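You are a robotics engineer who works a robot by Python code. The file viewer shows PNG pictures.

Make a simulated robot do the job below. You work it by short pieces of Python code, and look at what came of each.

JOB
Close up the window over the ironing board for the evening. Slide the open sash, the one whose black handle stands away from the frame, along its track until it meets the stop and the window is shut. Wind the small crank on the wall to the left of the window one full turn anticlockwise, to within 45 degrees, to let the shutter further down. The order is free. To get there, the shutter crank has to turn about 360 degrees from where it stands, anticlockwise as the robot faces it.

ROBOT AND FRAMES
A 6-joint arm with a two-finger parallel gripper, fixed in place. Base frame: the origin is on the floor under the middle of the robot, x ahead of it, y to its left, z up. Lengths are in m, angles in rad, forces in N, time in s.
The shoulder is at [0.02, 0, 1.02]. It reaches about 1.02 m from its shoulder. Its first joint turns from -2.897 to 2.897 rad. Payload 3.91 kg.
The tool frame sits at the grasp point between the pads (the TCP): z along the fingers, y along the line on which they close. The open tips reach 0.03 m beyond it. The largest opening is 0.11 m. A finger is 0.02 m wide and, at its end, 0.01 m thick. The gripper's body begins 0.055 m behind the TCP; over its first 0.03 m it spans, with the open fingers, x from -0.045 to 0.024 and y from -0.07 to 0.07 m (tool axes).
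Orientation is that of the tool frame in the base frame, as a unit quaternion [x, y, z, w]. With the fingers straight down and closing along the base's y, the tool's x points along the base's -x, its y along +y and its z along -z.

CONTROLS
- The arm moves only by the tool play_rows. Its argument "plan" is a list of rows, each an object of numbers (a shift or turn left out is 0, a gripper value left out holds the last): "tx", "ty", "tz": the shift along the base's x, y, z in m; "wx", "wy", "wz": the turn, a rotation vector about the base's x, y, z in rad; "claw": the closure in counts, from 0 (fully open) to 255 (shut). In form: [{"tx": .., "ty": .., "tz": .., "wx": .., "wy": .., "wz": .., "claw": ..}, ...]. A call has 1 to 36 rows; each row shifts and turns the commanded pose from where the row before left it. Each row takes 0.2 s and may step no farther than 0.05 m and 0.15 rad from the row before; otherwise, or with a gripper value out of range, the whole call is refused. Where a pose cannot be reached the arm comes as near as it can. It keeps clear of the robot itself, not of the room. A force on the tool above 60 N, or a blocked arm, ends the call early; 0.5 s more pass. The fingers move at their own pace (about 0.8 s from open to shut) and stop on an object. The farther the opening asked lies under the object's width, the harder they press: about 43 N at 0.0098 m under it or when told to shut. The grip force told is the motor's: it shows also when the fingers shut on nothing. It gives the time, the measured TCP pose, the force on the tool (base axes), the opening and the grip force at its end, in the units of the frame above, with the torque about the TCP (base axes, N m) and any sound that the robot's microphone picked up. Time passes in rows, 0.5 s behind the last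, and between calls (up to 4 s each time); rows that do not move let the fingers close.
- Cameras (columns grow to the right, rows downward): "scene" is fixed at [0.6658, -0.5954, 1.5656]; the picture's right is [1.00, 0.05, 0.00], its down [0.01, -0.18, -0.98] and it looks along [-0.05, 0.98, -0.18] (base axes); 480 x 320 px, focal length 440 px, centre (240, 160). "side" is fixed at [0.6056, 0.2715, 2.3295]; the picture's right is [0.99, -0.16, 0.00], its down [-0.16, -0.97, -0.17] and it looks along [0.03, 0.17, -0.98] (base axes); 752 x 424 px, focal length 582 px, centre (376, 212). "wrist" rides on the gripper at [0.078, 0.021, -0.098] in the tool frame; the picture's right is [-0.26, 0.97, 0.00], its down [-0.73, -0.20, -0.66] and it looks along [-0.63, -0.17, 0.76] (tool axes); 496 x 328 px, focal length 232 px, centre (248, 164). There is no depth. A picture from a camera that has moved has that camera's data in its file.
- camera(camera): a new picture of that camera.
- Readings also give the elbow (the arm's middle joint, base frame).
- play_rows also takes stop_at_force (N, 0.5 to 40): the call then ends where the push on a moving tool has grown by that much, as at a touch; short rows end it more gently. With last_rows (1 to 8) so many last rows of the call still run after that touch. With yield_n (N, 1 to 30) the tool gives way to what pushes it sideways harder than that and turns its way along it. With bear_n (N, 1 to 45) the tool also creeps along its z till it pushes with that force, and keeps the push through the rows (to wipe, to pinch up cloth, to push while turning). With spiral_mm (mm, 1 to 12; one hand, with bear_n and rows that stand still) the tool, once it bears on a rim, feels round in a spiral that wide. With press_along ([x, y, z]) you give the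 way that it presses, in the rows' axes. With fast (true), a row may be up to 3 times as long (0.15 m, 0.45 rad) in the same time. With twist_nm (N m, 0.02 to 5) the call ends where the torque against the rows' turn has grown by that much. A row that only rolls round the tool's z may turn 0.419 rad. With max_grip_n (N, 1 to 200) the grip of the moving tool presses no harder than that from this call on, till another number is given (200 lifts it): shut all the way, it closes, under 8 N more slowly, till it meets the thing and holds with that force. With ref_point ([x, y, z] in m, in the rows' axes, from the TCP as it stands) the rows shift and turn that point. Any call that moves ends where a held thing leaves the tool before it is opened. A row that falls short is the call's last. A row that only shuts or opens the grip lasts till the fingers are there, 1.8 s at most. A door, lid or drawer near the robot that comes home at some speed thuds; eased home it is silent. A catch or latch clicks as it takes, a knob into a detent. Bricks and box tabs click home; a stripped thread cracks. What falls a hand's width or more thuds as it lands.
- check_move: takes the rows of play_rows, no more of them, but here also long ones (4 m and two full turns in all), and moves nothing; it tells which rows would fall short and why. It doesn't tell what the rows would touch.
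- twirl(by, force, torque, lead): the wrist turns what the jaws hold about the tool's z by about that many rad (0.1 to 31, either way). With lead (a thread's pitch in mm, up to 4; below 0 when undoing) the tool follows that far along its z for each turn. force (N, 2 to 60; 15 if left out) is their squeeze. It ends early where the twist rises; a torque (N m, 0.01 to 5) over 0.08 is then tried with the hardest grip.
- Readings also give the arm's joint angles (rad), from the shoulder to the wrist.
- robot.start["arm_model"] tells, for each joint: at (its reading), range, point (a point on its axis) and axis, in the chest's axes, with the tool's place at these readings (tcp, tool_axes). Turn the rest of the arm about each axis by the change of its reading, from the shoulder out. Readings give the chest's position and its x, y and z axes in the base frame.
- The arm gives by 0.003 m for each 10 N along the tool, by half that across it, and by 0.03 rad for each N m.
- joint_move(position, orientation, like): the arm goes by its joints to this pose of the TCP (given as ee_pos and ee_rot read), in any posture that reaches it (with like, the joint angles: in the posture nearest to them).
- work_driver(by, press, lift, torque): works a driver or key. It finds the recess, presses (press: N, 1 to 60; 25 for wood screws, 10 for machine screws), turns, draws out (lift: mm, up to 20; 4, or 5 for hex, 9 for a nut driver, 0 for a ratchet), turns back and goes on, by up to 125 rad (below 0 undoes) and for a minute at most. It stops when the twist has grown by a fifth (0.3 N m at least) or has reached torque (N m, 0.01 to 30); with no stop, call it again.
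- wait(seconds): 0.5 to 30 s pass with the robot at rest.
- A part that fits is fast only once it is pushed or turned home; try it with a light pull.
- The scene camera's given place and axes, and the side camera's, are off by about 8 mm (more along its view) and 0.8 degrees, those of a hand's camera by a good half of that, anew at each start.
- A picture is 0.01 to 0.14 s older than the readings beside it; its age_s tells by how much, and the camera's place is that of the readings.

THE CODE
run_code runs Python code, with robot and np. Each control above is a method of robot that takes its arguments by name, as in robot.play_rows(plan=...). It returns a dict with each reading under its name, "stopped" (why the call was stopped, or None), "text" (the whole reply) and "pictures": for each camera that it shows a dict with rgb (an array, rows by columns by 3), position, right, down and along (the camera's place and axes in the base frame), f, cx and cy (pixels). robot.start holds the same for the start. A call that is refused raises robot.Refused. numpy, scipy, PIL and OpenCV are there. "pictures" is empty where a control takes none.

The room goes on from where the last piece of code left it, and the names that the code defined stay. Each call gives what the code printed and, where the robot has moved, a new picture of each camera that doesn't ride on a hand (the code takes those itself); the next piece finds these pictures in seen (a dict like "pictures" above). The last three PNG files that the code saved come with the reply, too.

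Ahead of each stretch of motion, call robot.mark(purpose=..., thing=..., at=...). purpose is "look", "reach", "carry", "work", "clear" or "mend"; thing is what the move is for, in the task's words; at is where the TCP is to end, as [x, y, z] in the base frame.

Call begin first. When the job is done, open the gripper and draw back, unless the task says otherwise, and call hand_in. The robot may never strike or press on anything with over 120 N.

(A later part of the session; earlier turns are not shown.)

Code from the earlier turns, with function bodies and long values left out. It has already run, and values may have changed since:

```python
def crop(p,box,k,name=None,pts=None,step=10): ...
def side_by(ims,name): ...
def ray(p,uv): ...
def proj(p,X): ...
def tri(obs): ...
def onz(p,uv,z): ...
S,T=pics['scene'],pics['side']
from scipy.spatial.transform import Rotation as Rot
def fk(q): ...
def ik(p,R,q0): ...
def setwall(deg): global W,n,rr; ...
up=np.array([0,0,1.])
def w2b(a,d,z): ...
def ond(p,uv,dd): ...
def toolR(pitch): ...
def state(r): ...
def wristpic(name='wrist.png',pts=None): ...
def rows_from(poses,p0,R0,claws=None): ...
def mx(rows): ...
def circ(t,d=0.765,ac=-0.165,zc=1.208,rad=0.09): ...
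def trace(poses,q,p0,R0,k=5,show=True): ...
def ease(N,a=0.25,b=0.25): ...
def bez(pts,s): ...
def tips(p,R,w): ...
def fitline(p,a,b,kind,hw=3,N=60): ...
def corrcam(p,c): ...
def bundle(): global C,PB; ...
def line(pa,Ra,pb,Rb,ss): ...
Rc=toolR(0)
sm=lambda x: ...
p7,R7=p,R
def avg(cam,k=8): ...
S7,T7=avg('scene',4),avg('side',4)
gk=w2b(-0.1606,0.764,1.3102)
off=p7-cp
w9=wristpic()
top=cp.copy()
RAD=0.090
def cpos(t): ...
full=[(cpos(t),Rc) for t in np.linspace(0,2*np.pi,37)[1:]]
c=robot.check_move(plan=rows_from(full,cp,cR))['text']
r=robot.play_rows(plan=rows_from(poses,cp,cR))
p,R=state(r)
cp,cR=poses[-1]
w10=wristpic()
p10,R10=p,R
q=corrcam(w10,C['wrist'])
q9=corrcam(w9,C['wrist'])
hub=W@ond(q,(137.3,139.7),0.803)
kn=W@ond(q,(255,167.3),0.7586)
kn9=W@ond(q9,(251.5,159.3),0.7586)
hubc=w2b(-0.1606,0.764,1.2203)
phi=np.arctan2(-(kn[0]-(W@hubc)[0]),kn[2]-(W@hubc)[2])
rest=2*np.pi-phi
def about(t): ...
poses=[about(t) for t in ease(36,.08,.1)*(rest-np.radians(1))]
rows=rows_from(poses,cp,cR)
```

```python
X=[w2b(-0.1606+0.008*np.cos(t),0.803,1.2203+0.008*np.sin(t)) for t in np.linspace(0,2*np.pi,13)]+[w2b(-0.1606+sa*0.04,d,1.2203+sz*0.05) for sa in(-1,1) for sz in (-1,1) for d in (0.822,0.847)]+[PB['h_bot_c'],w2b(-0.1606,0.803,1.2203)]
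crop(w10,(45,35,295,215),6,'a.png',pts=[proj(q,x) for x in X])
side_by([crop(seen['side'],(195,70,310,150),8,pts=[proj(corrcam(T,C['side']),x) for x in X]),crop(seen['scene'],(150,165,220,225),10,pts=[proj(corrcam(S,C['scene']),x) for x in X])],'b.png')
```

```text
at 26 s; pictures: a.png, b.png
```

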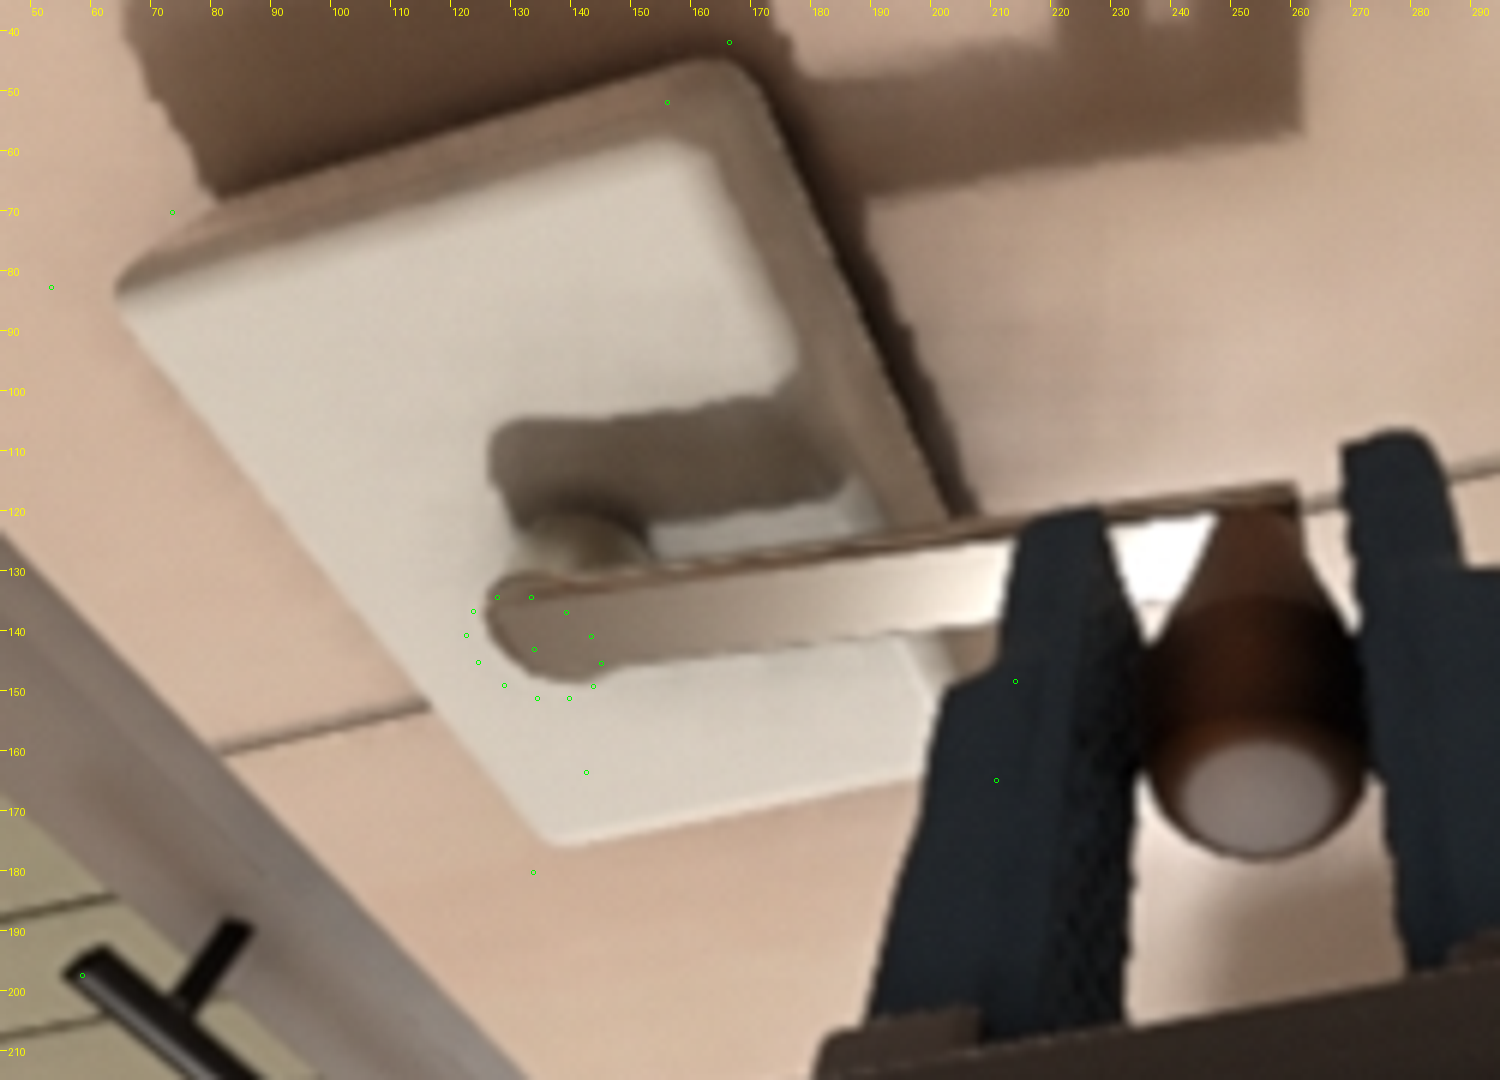

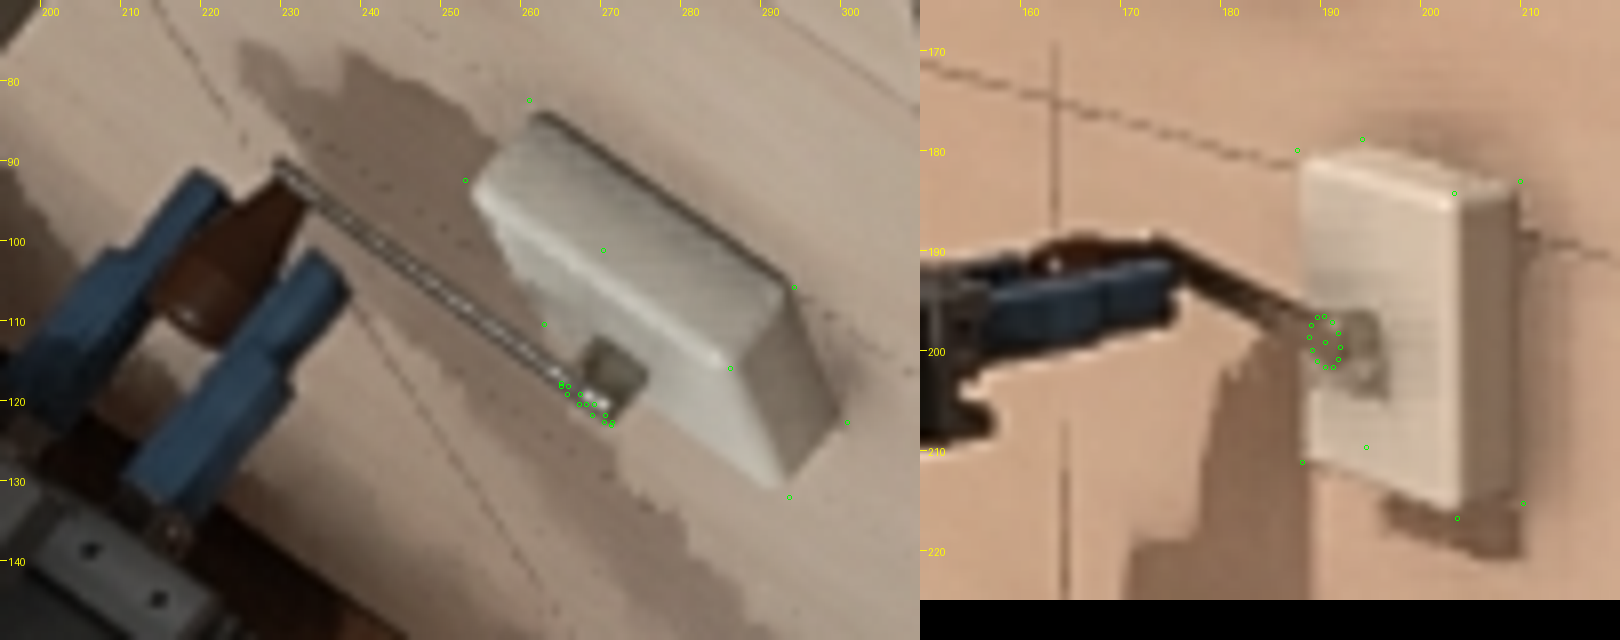

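```python
hubc=w2b(-0.161,0.764,1.2203)
poses=[about(t) for t in ease(36,.08,.1)*(rest+np.radians(0.5))]
rows=rows_from(poses,cp,cR);print(mx(rows))
assert robot.check_move(plan=rows)['text']=='every row is in reach'
robot.mark(purpose='work',thing='shutter crank',at=poses[-1][0].tolist())
r=robot.play_rows(plan=rows);p,R=state(r);cp,cR=poses[-1];print(W@cp);print(r['text'])
w11=wristpic()
```

```text
(np.float64(0.013114603608612902), np.float64(0.1464462893839218))
t 33.7 stopped None | w [-0.1669  0.7643  1.3083] z [-0.0012  1.      0.0004] y [-0.0931 -0.0005  0.9957] | F [ 4.6622  2.6952 -0.5   ] T [-0.0562 -0.1981 -0.04  ] | width 0.0252 26.8 q [-1.103, 0.522, 0.0, 1.201, -2.002, 0.351, -2.777]
[-0.1684  0.7642  1.3096]
time: 33.7
ee_pos: [0.4236, 0.6577, 1.3083]
ee_rot: [0.24, 0.665, 0.64, 0.301]
wrist_force: [5.2, -1.4, -0.5]
wrist_torque: [-0.18, -0.1, -0.04]
gripper_width: 0.0252
finger_force: 26.8
joint angles: [-1.103, 0.522, 0.0, 1.201, -2.002, 0.351, -2.777]
elbow: [0.1025, 0.1631, 1.3986]
joints allow a turn about the tool's z of: [5.76, -0.175]
chest position: [0.0006, 0.0007, 1.0207]
chest axes: [[1.0, 0.0, -0.0002], [0.0, 1.0, 0.0], [0.0002, 0.0, 1.0]]
at 34 s; pictures: scene, side, wrist.png
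```

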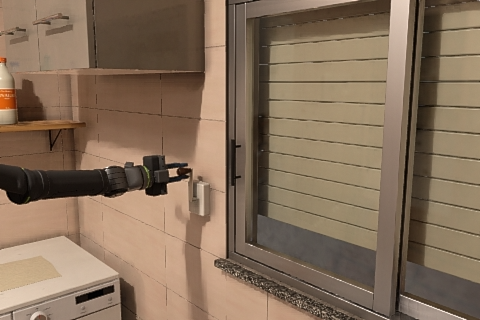

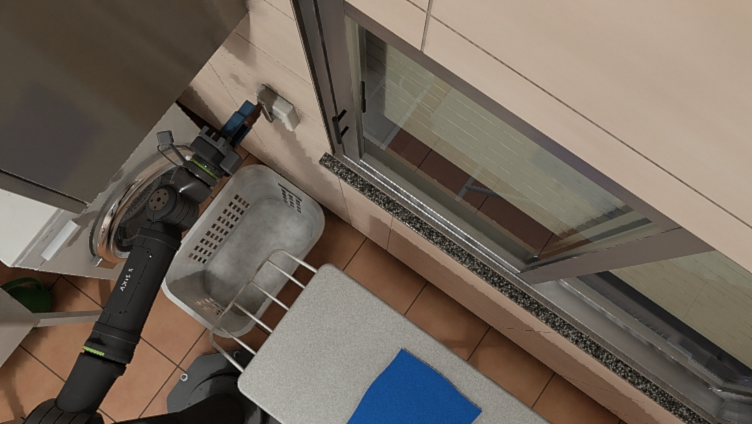

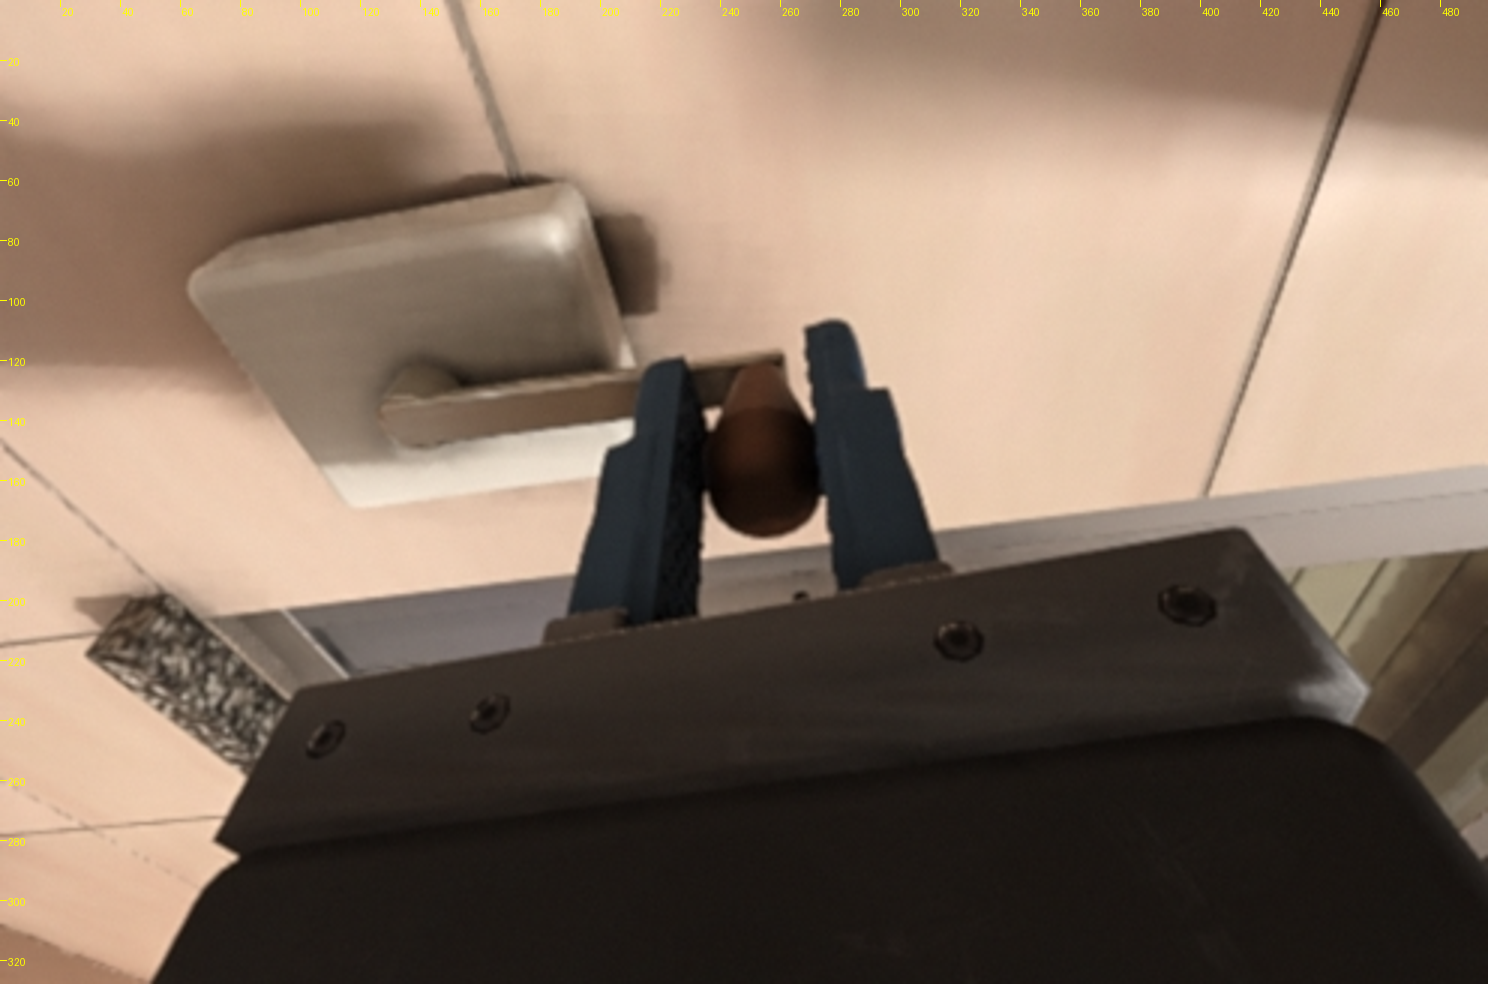

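```python
end=cp-0.14*n
poses=line(cp,cR,end,cR,ease(8,.35,.35))
rows=[dict(claw=140)]+rows_from(poses,cp,cR,claws=[0]*8)
c=robot.check_move(plan=rows)['text'];print(c);assert c=='every row is in reach'
robot.mark(purpose='clear',thing='shutter crank',at=end.tolist())
r=robot.play_rows(plan=rows);p,R=state(r);cp,cR=poses[-1];print(r['text'])
Se,Te=avg('scene',2),avg('side',2)
side_by([crop(S,(165,130,275,280),5),crop(Se,(165,130,275,280),5)],'a.png')
side_by([crop(T,(230,60,380,180),5),crop(Te,(230,60,380,180),5)],'b.png')
w12=wristpic()
print('sash region change since shut',np.abs(Te['rgb'][100:150,328:352].astype(float)-T7['rgb'][100:150,328:352]).mean())
```

```text
every row is in reach
t 36.8 stopped None | w [-0.1676  0.6232  1.3102] z [-0.0044  1.      0.0009] y [-0.0837 -0.0013  0.9965] | F [ 0.6365 -0.0696 -0.5   ] T [-0.      0.0141  0.02  ] | width 0.11 0.1 q [-1.206, 0.222, 0.0, 1.597, -2.073, 0.483, -2.67]
time: 36.8
ee_pos: [0.3231, 0.5586, 1.3102]
ee_rot: [0.242, 0.664, 0.642, 0.297]
wrist_force: [0.4, -0.5, -0.5]
wrist_torque: [0.01, 0.01, 0.02]
gripper_width: 0.11
finger_force: 0.1
joint angles: [-1.206, 0.222, 0.0, 1.597, -2.073, 0.483, -2.67]
elbow: [0.0419, 0.058, 1.4335]
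joints allow a turn about the tool's z of: [5.585, -0.349]
chest position: [0.0004, 0.0007, 1.0207]
chest axes: [[1.0, 0.0, 0.0], [0.0, 1.0, 0.0], [0.0, 0.0, 1.0]]
sash region change since shut 0.9094444444444445
at 37 s; pictures: scene, side, a.png, b.png, wrist.png
```

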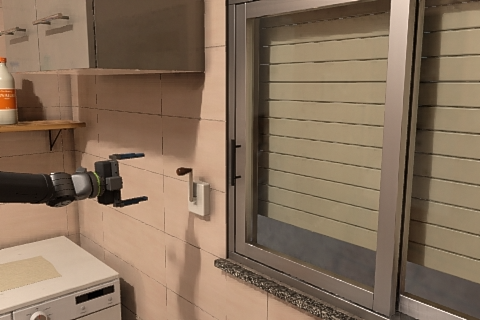

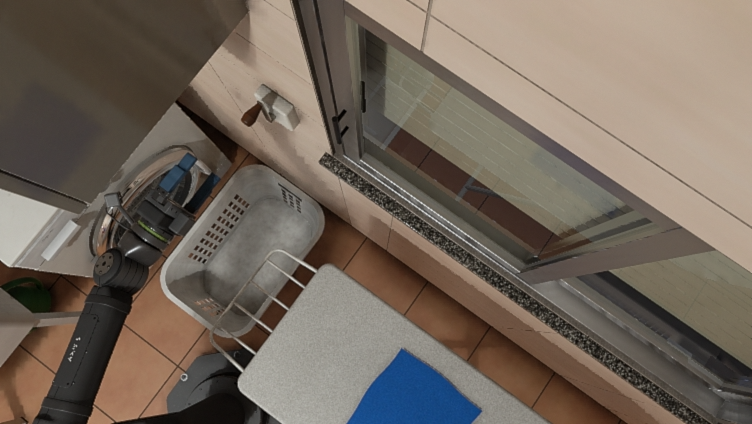

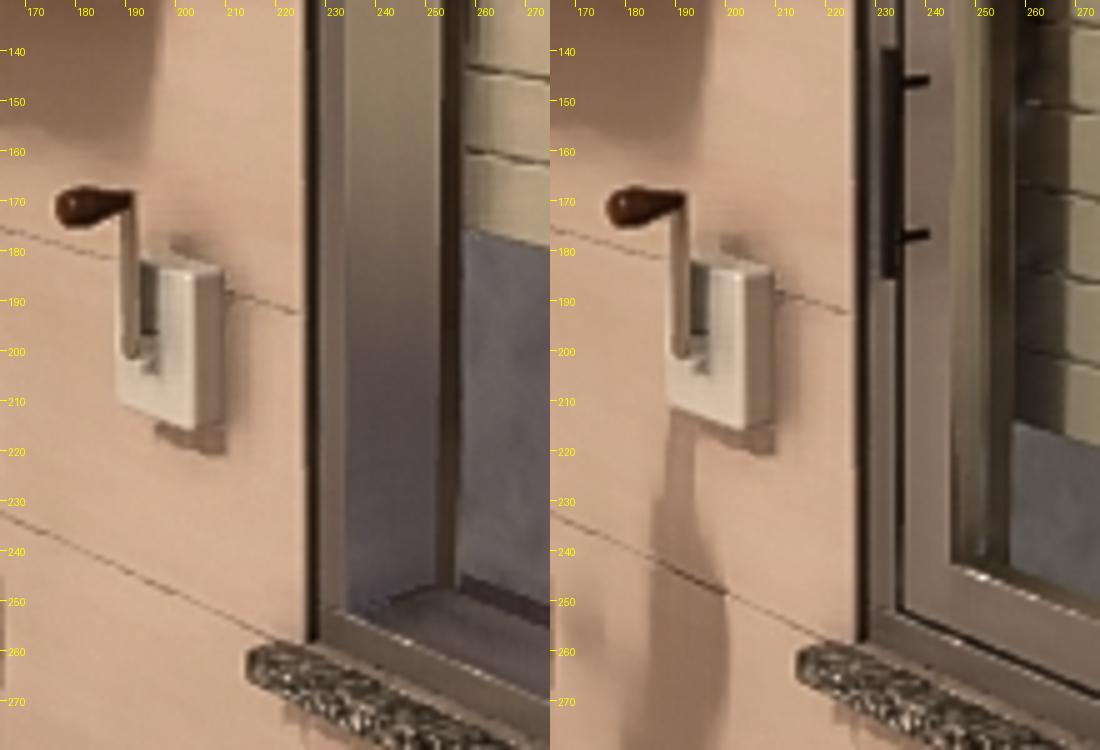

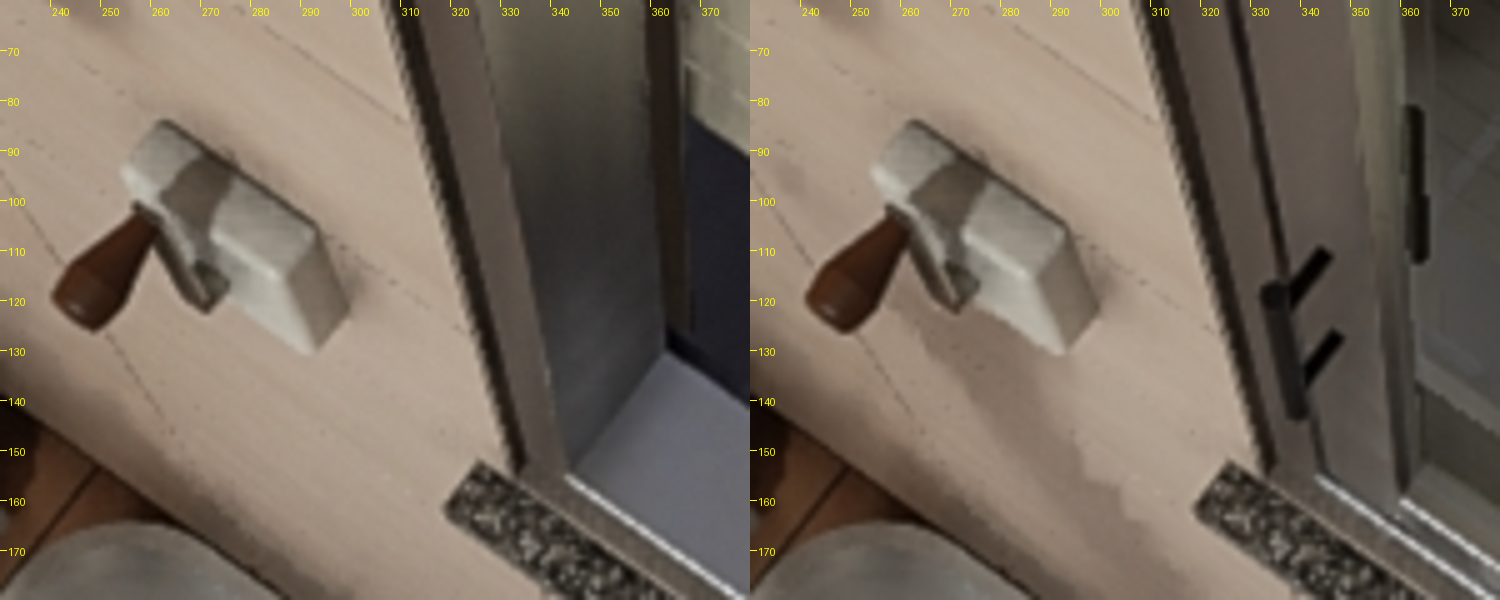

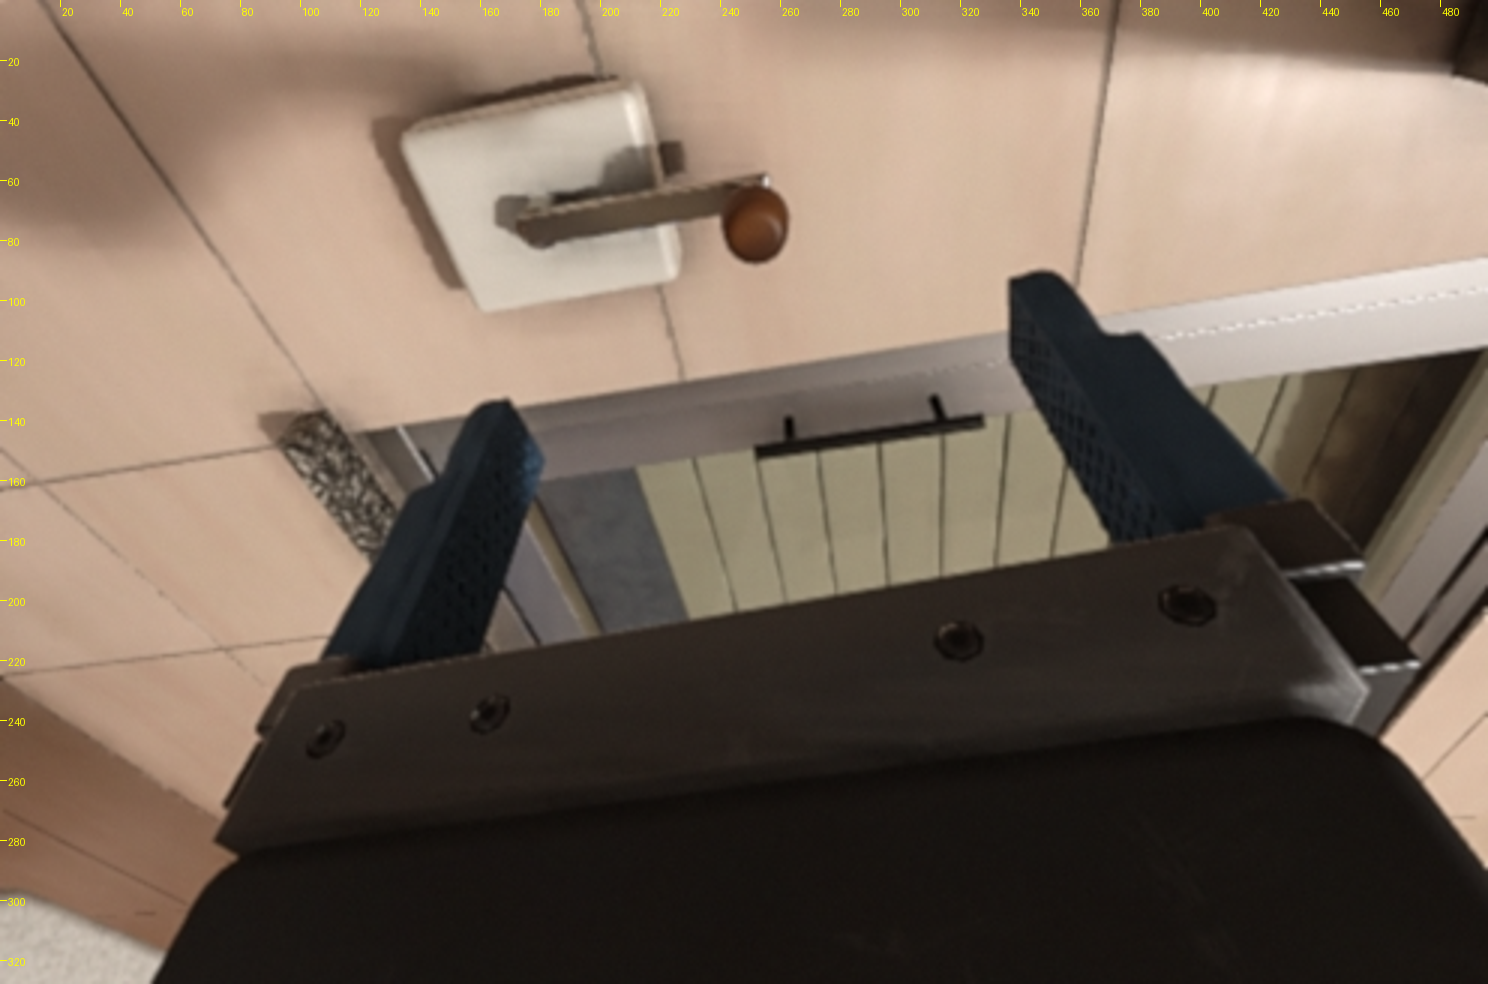

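Request:
hand_in()

```text
Handed in.
```

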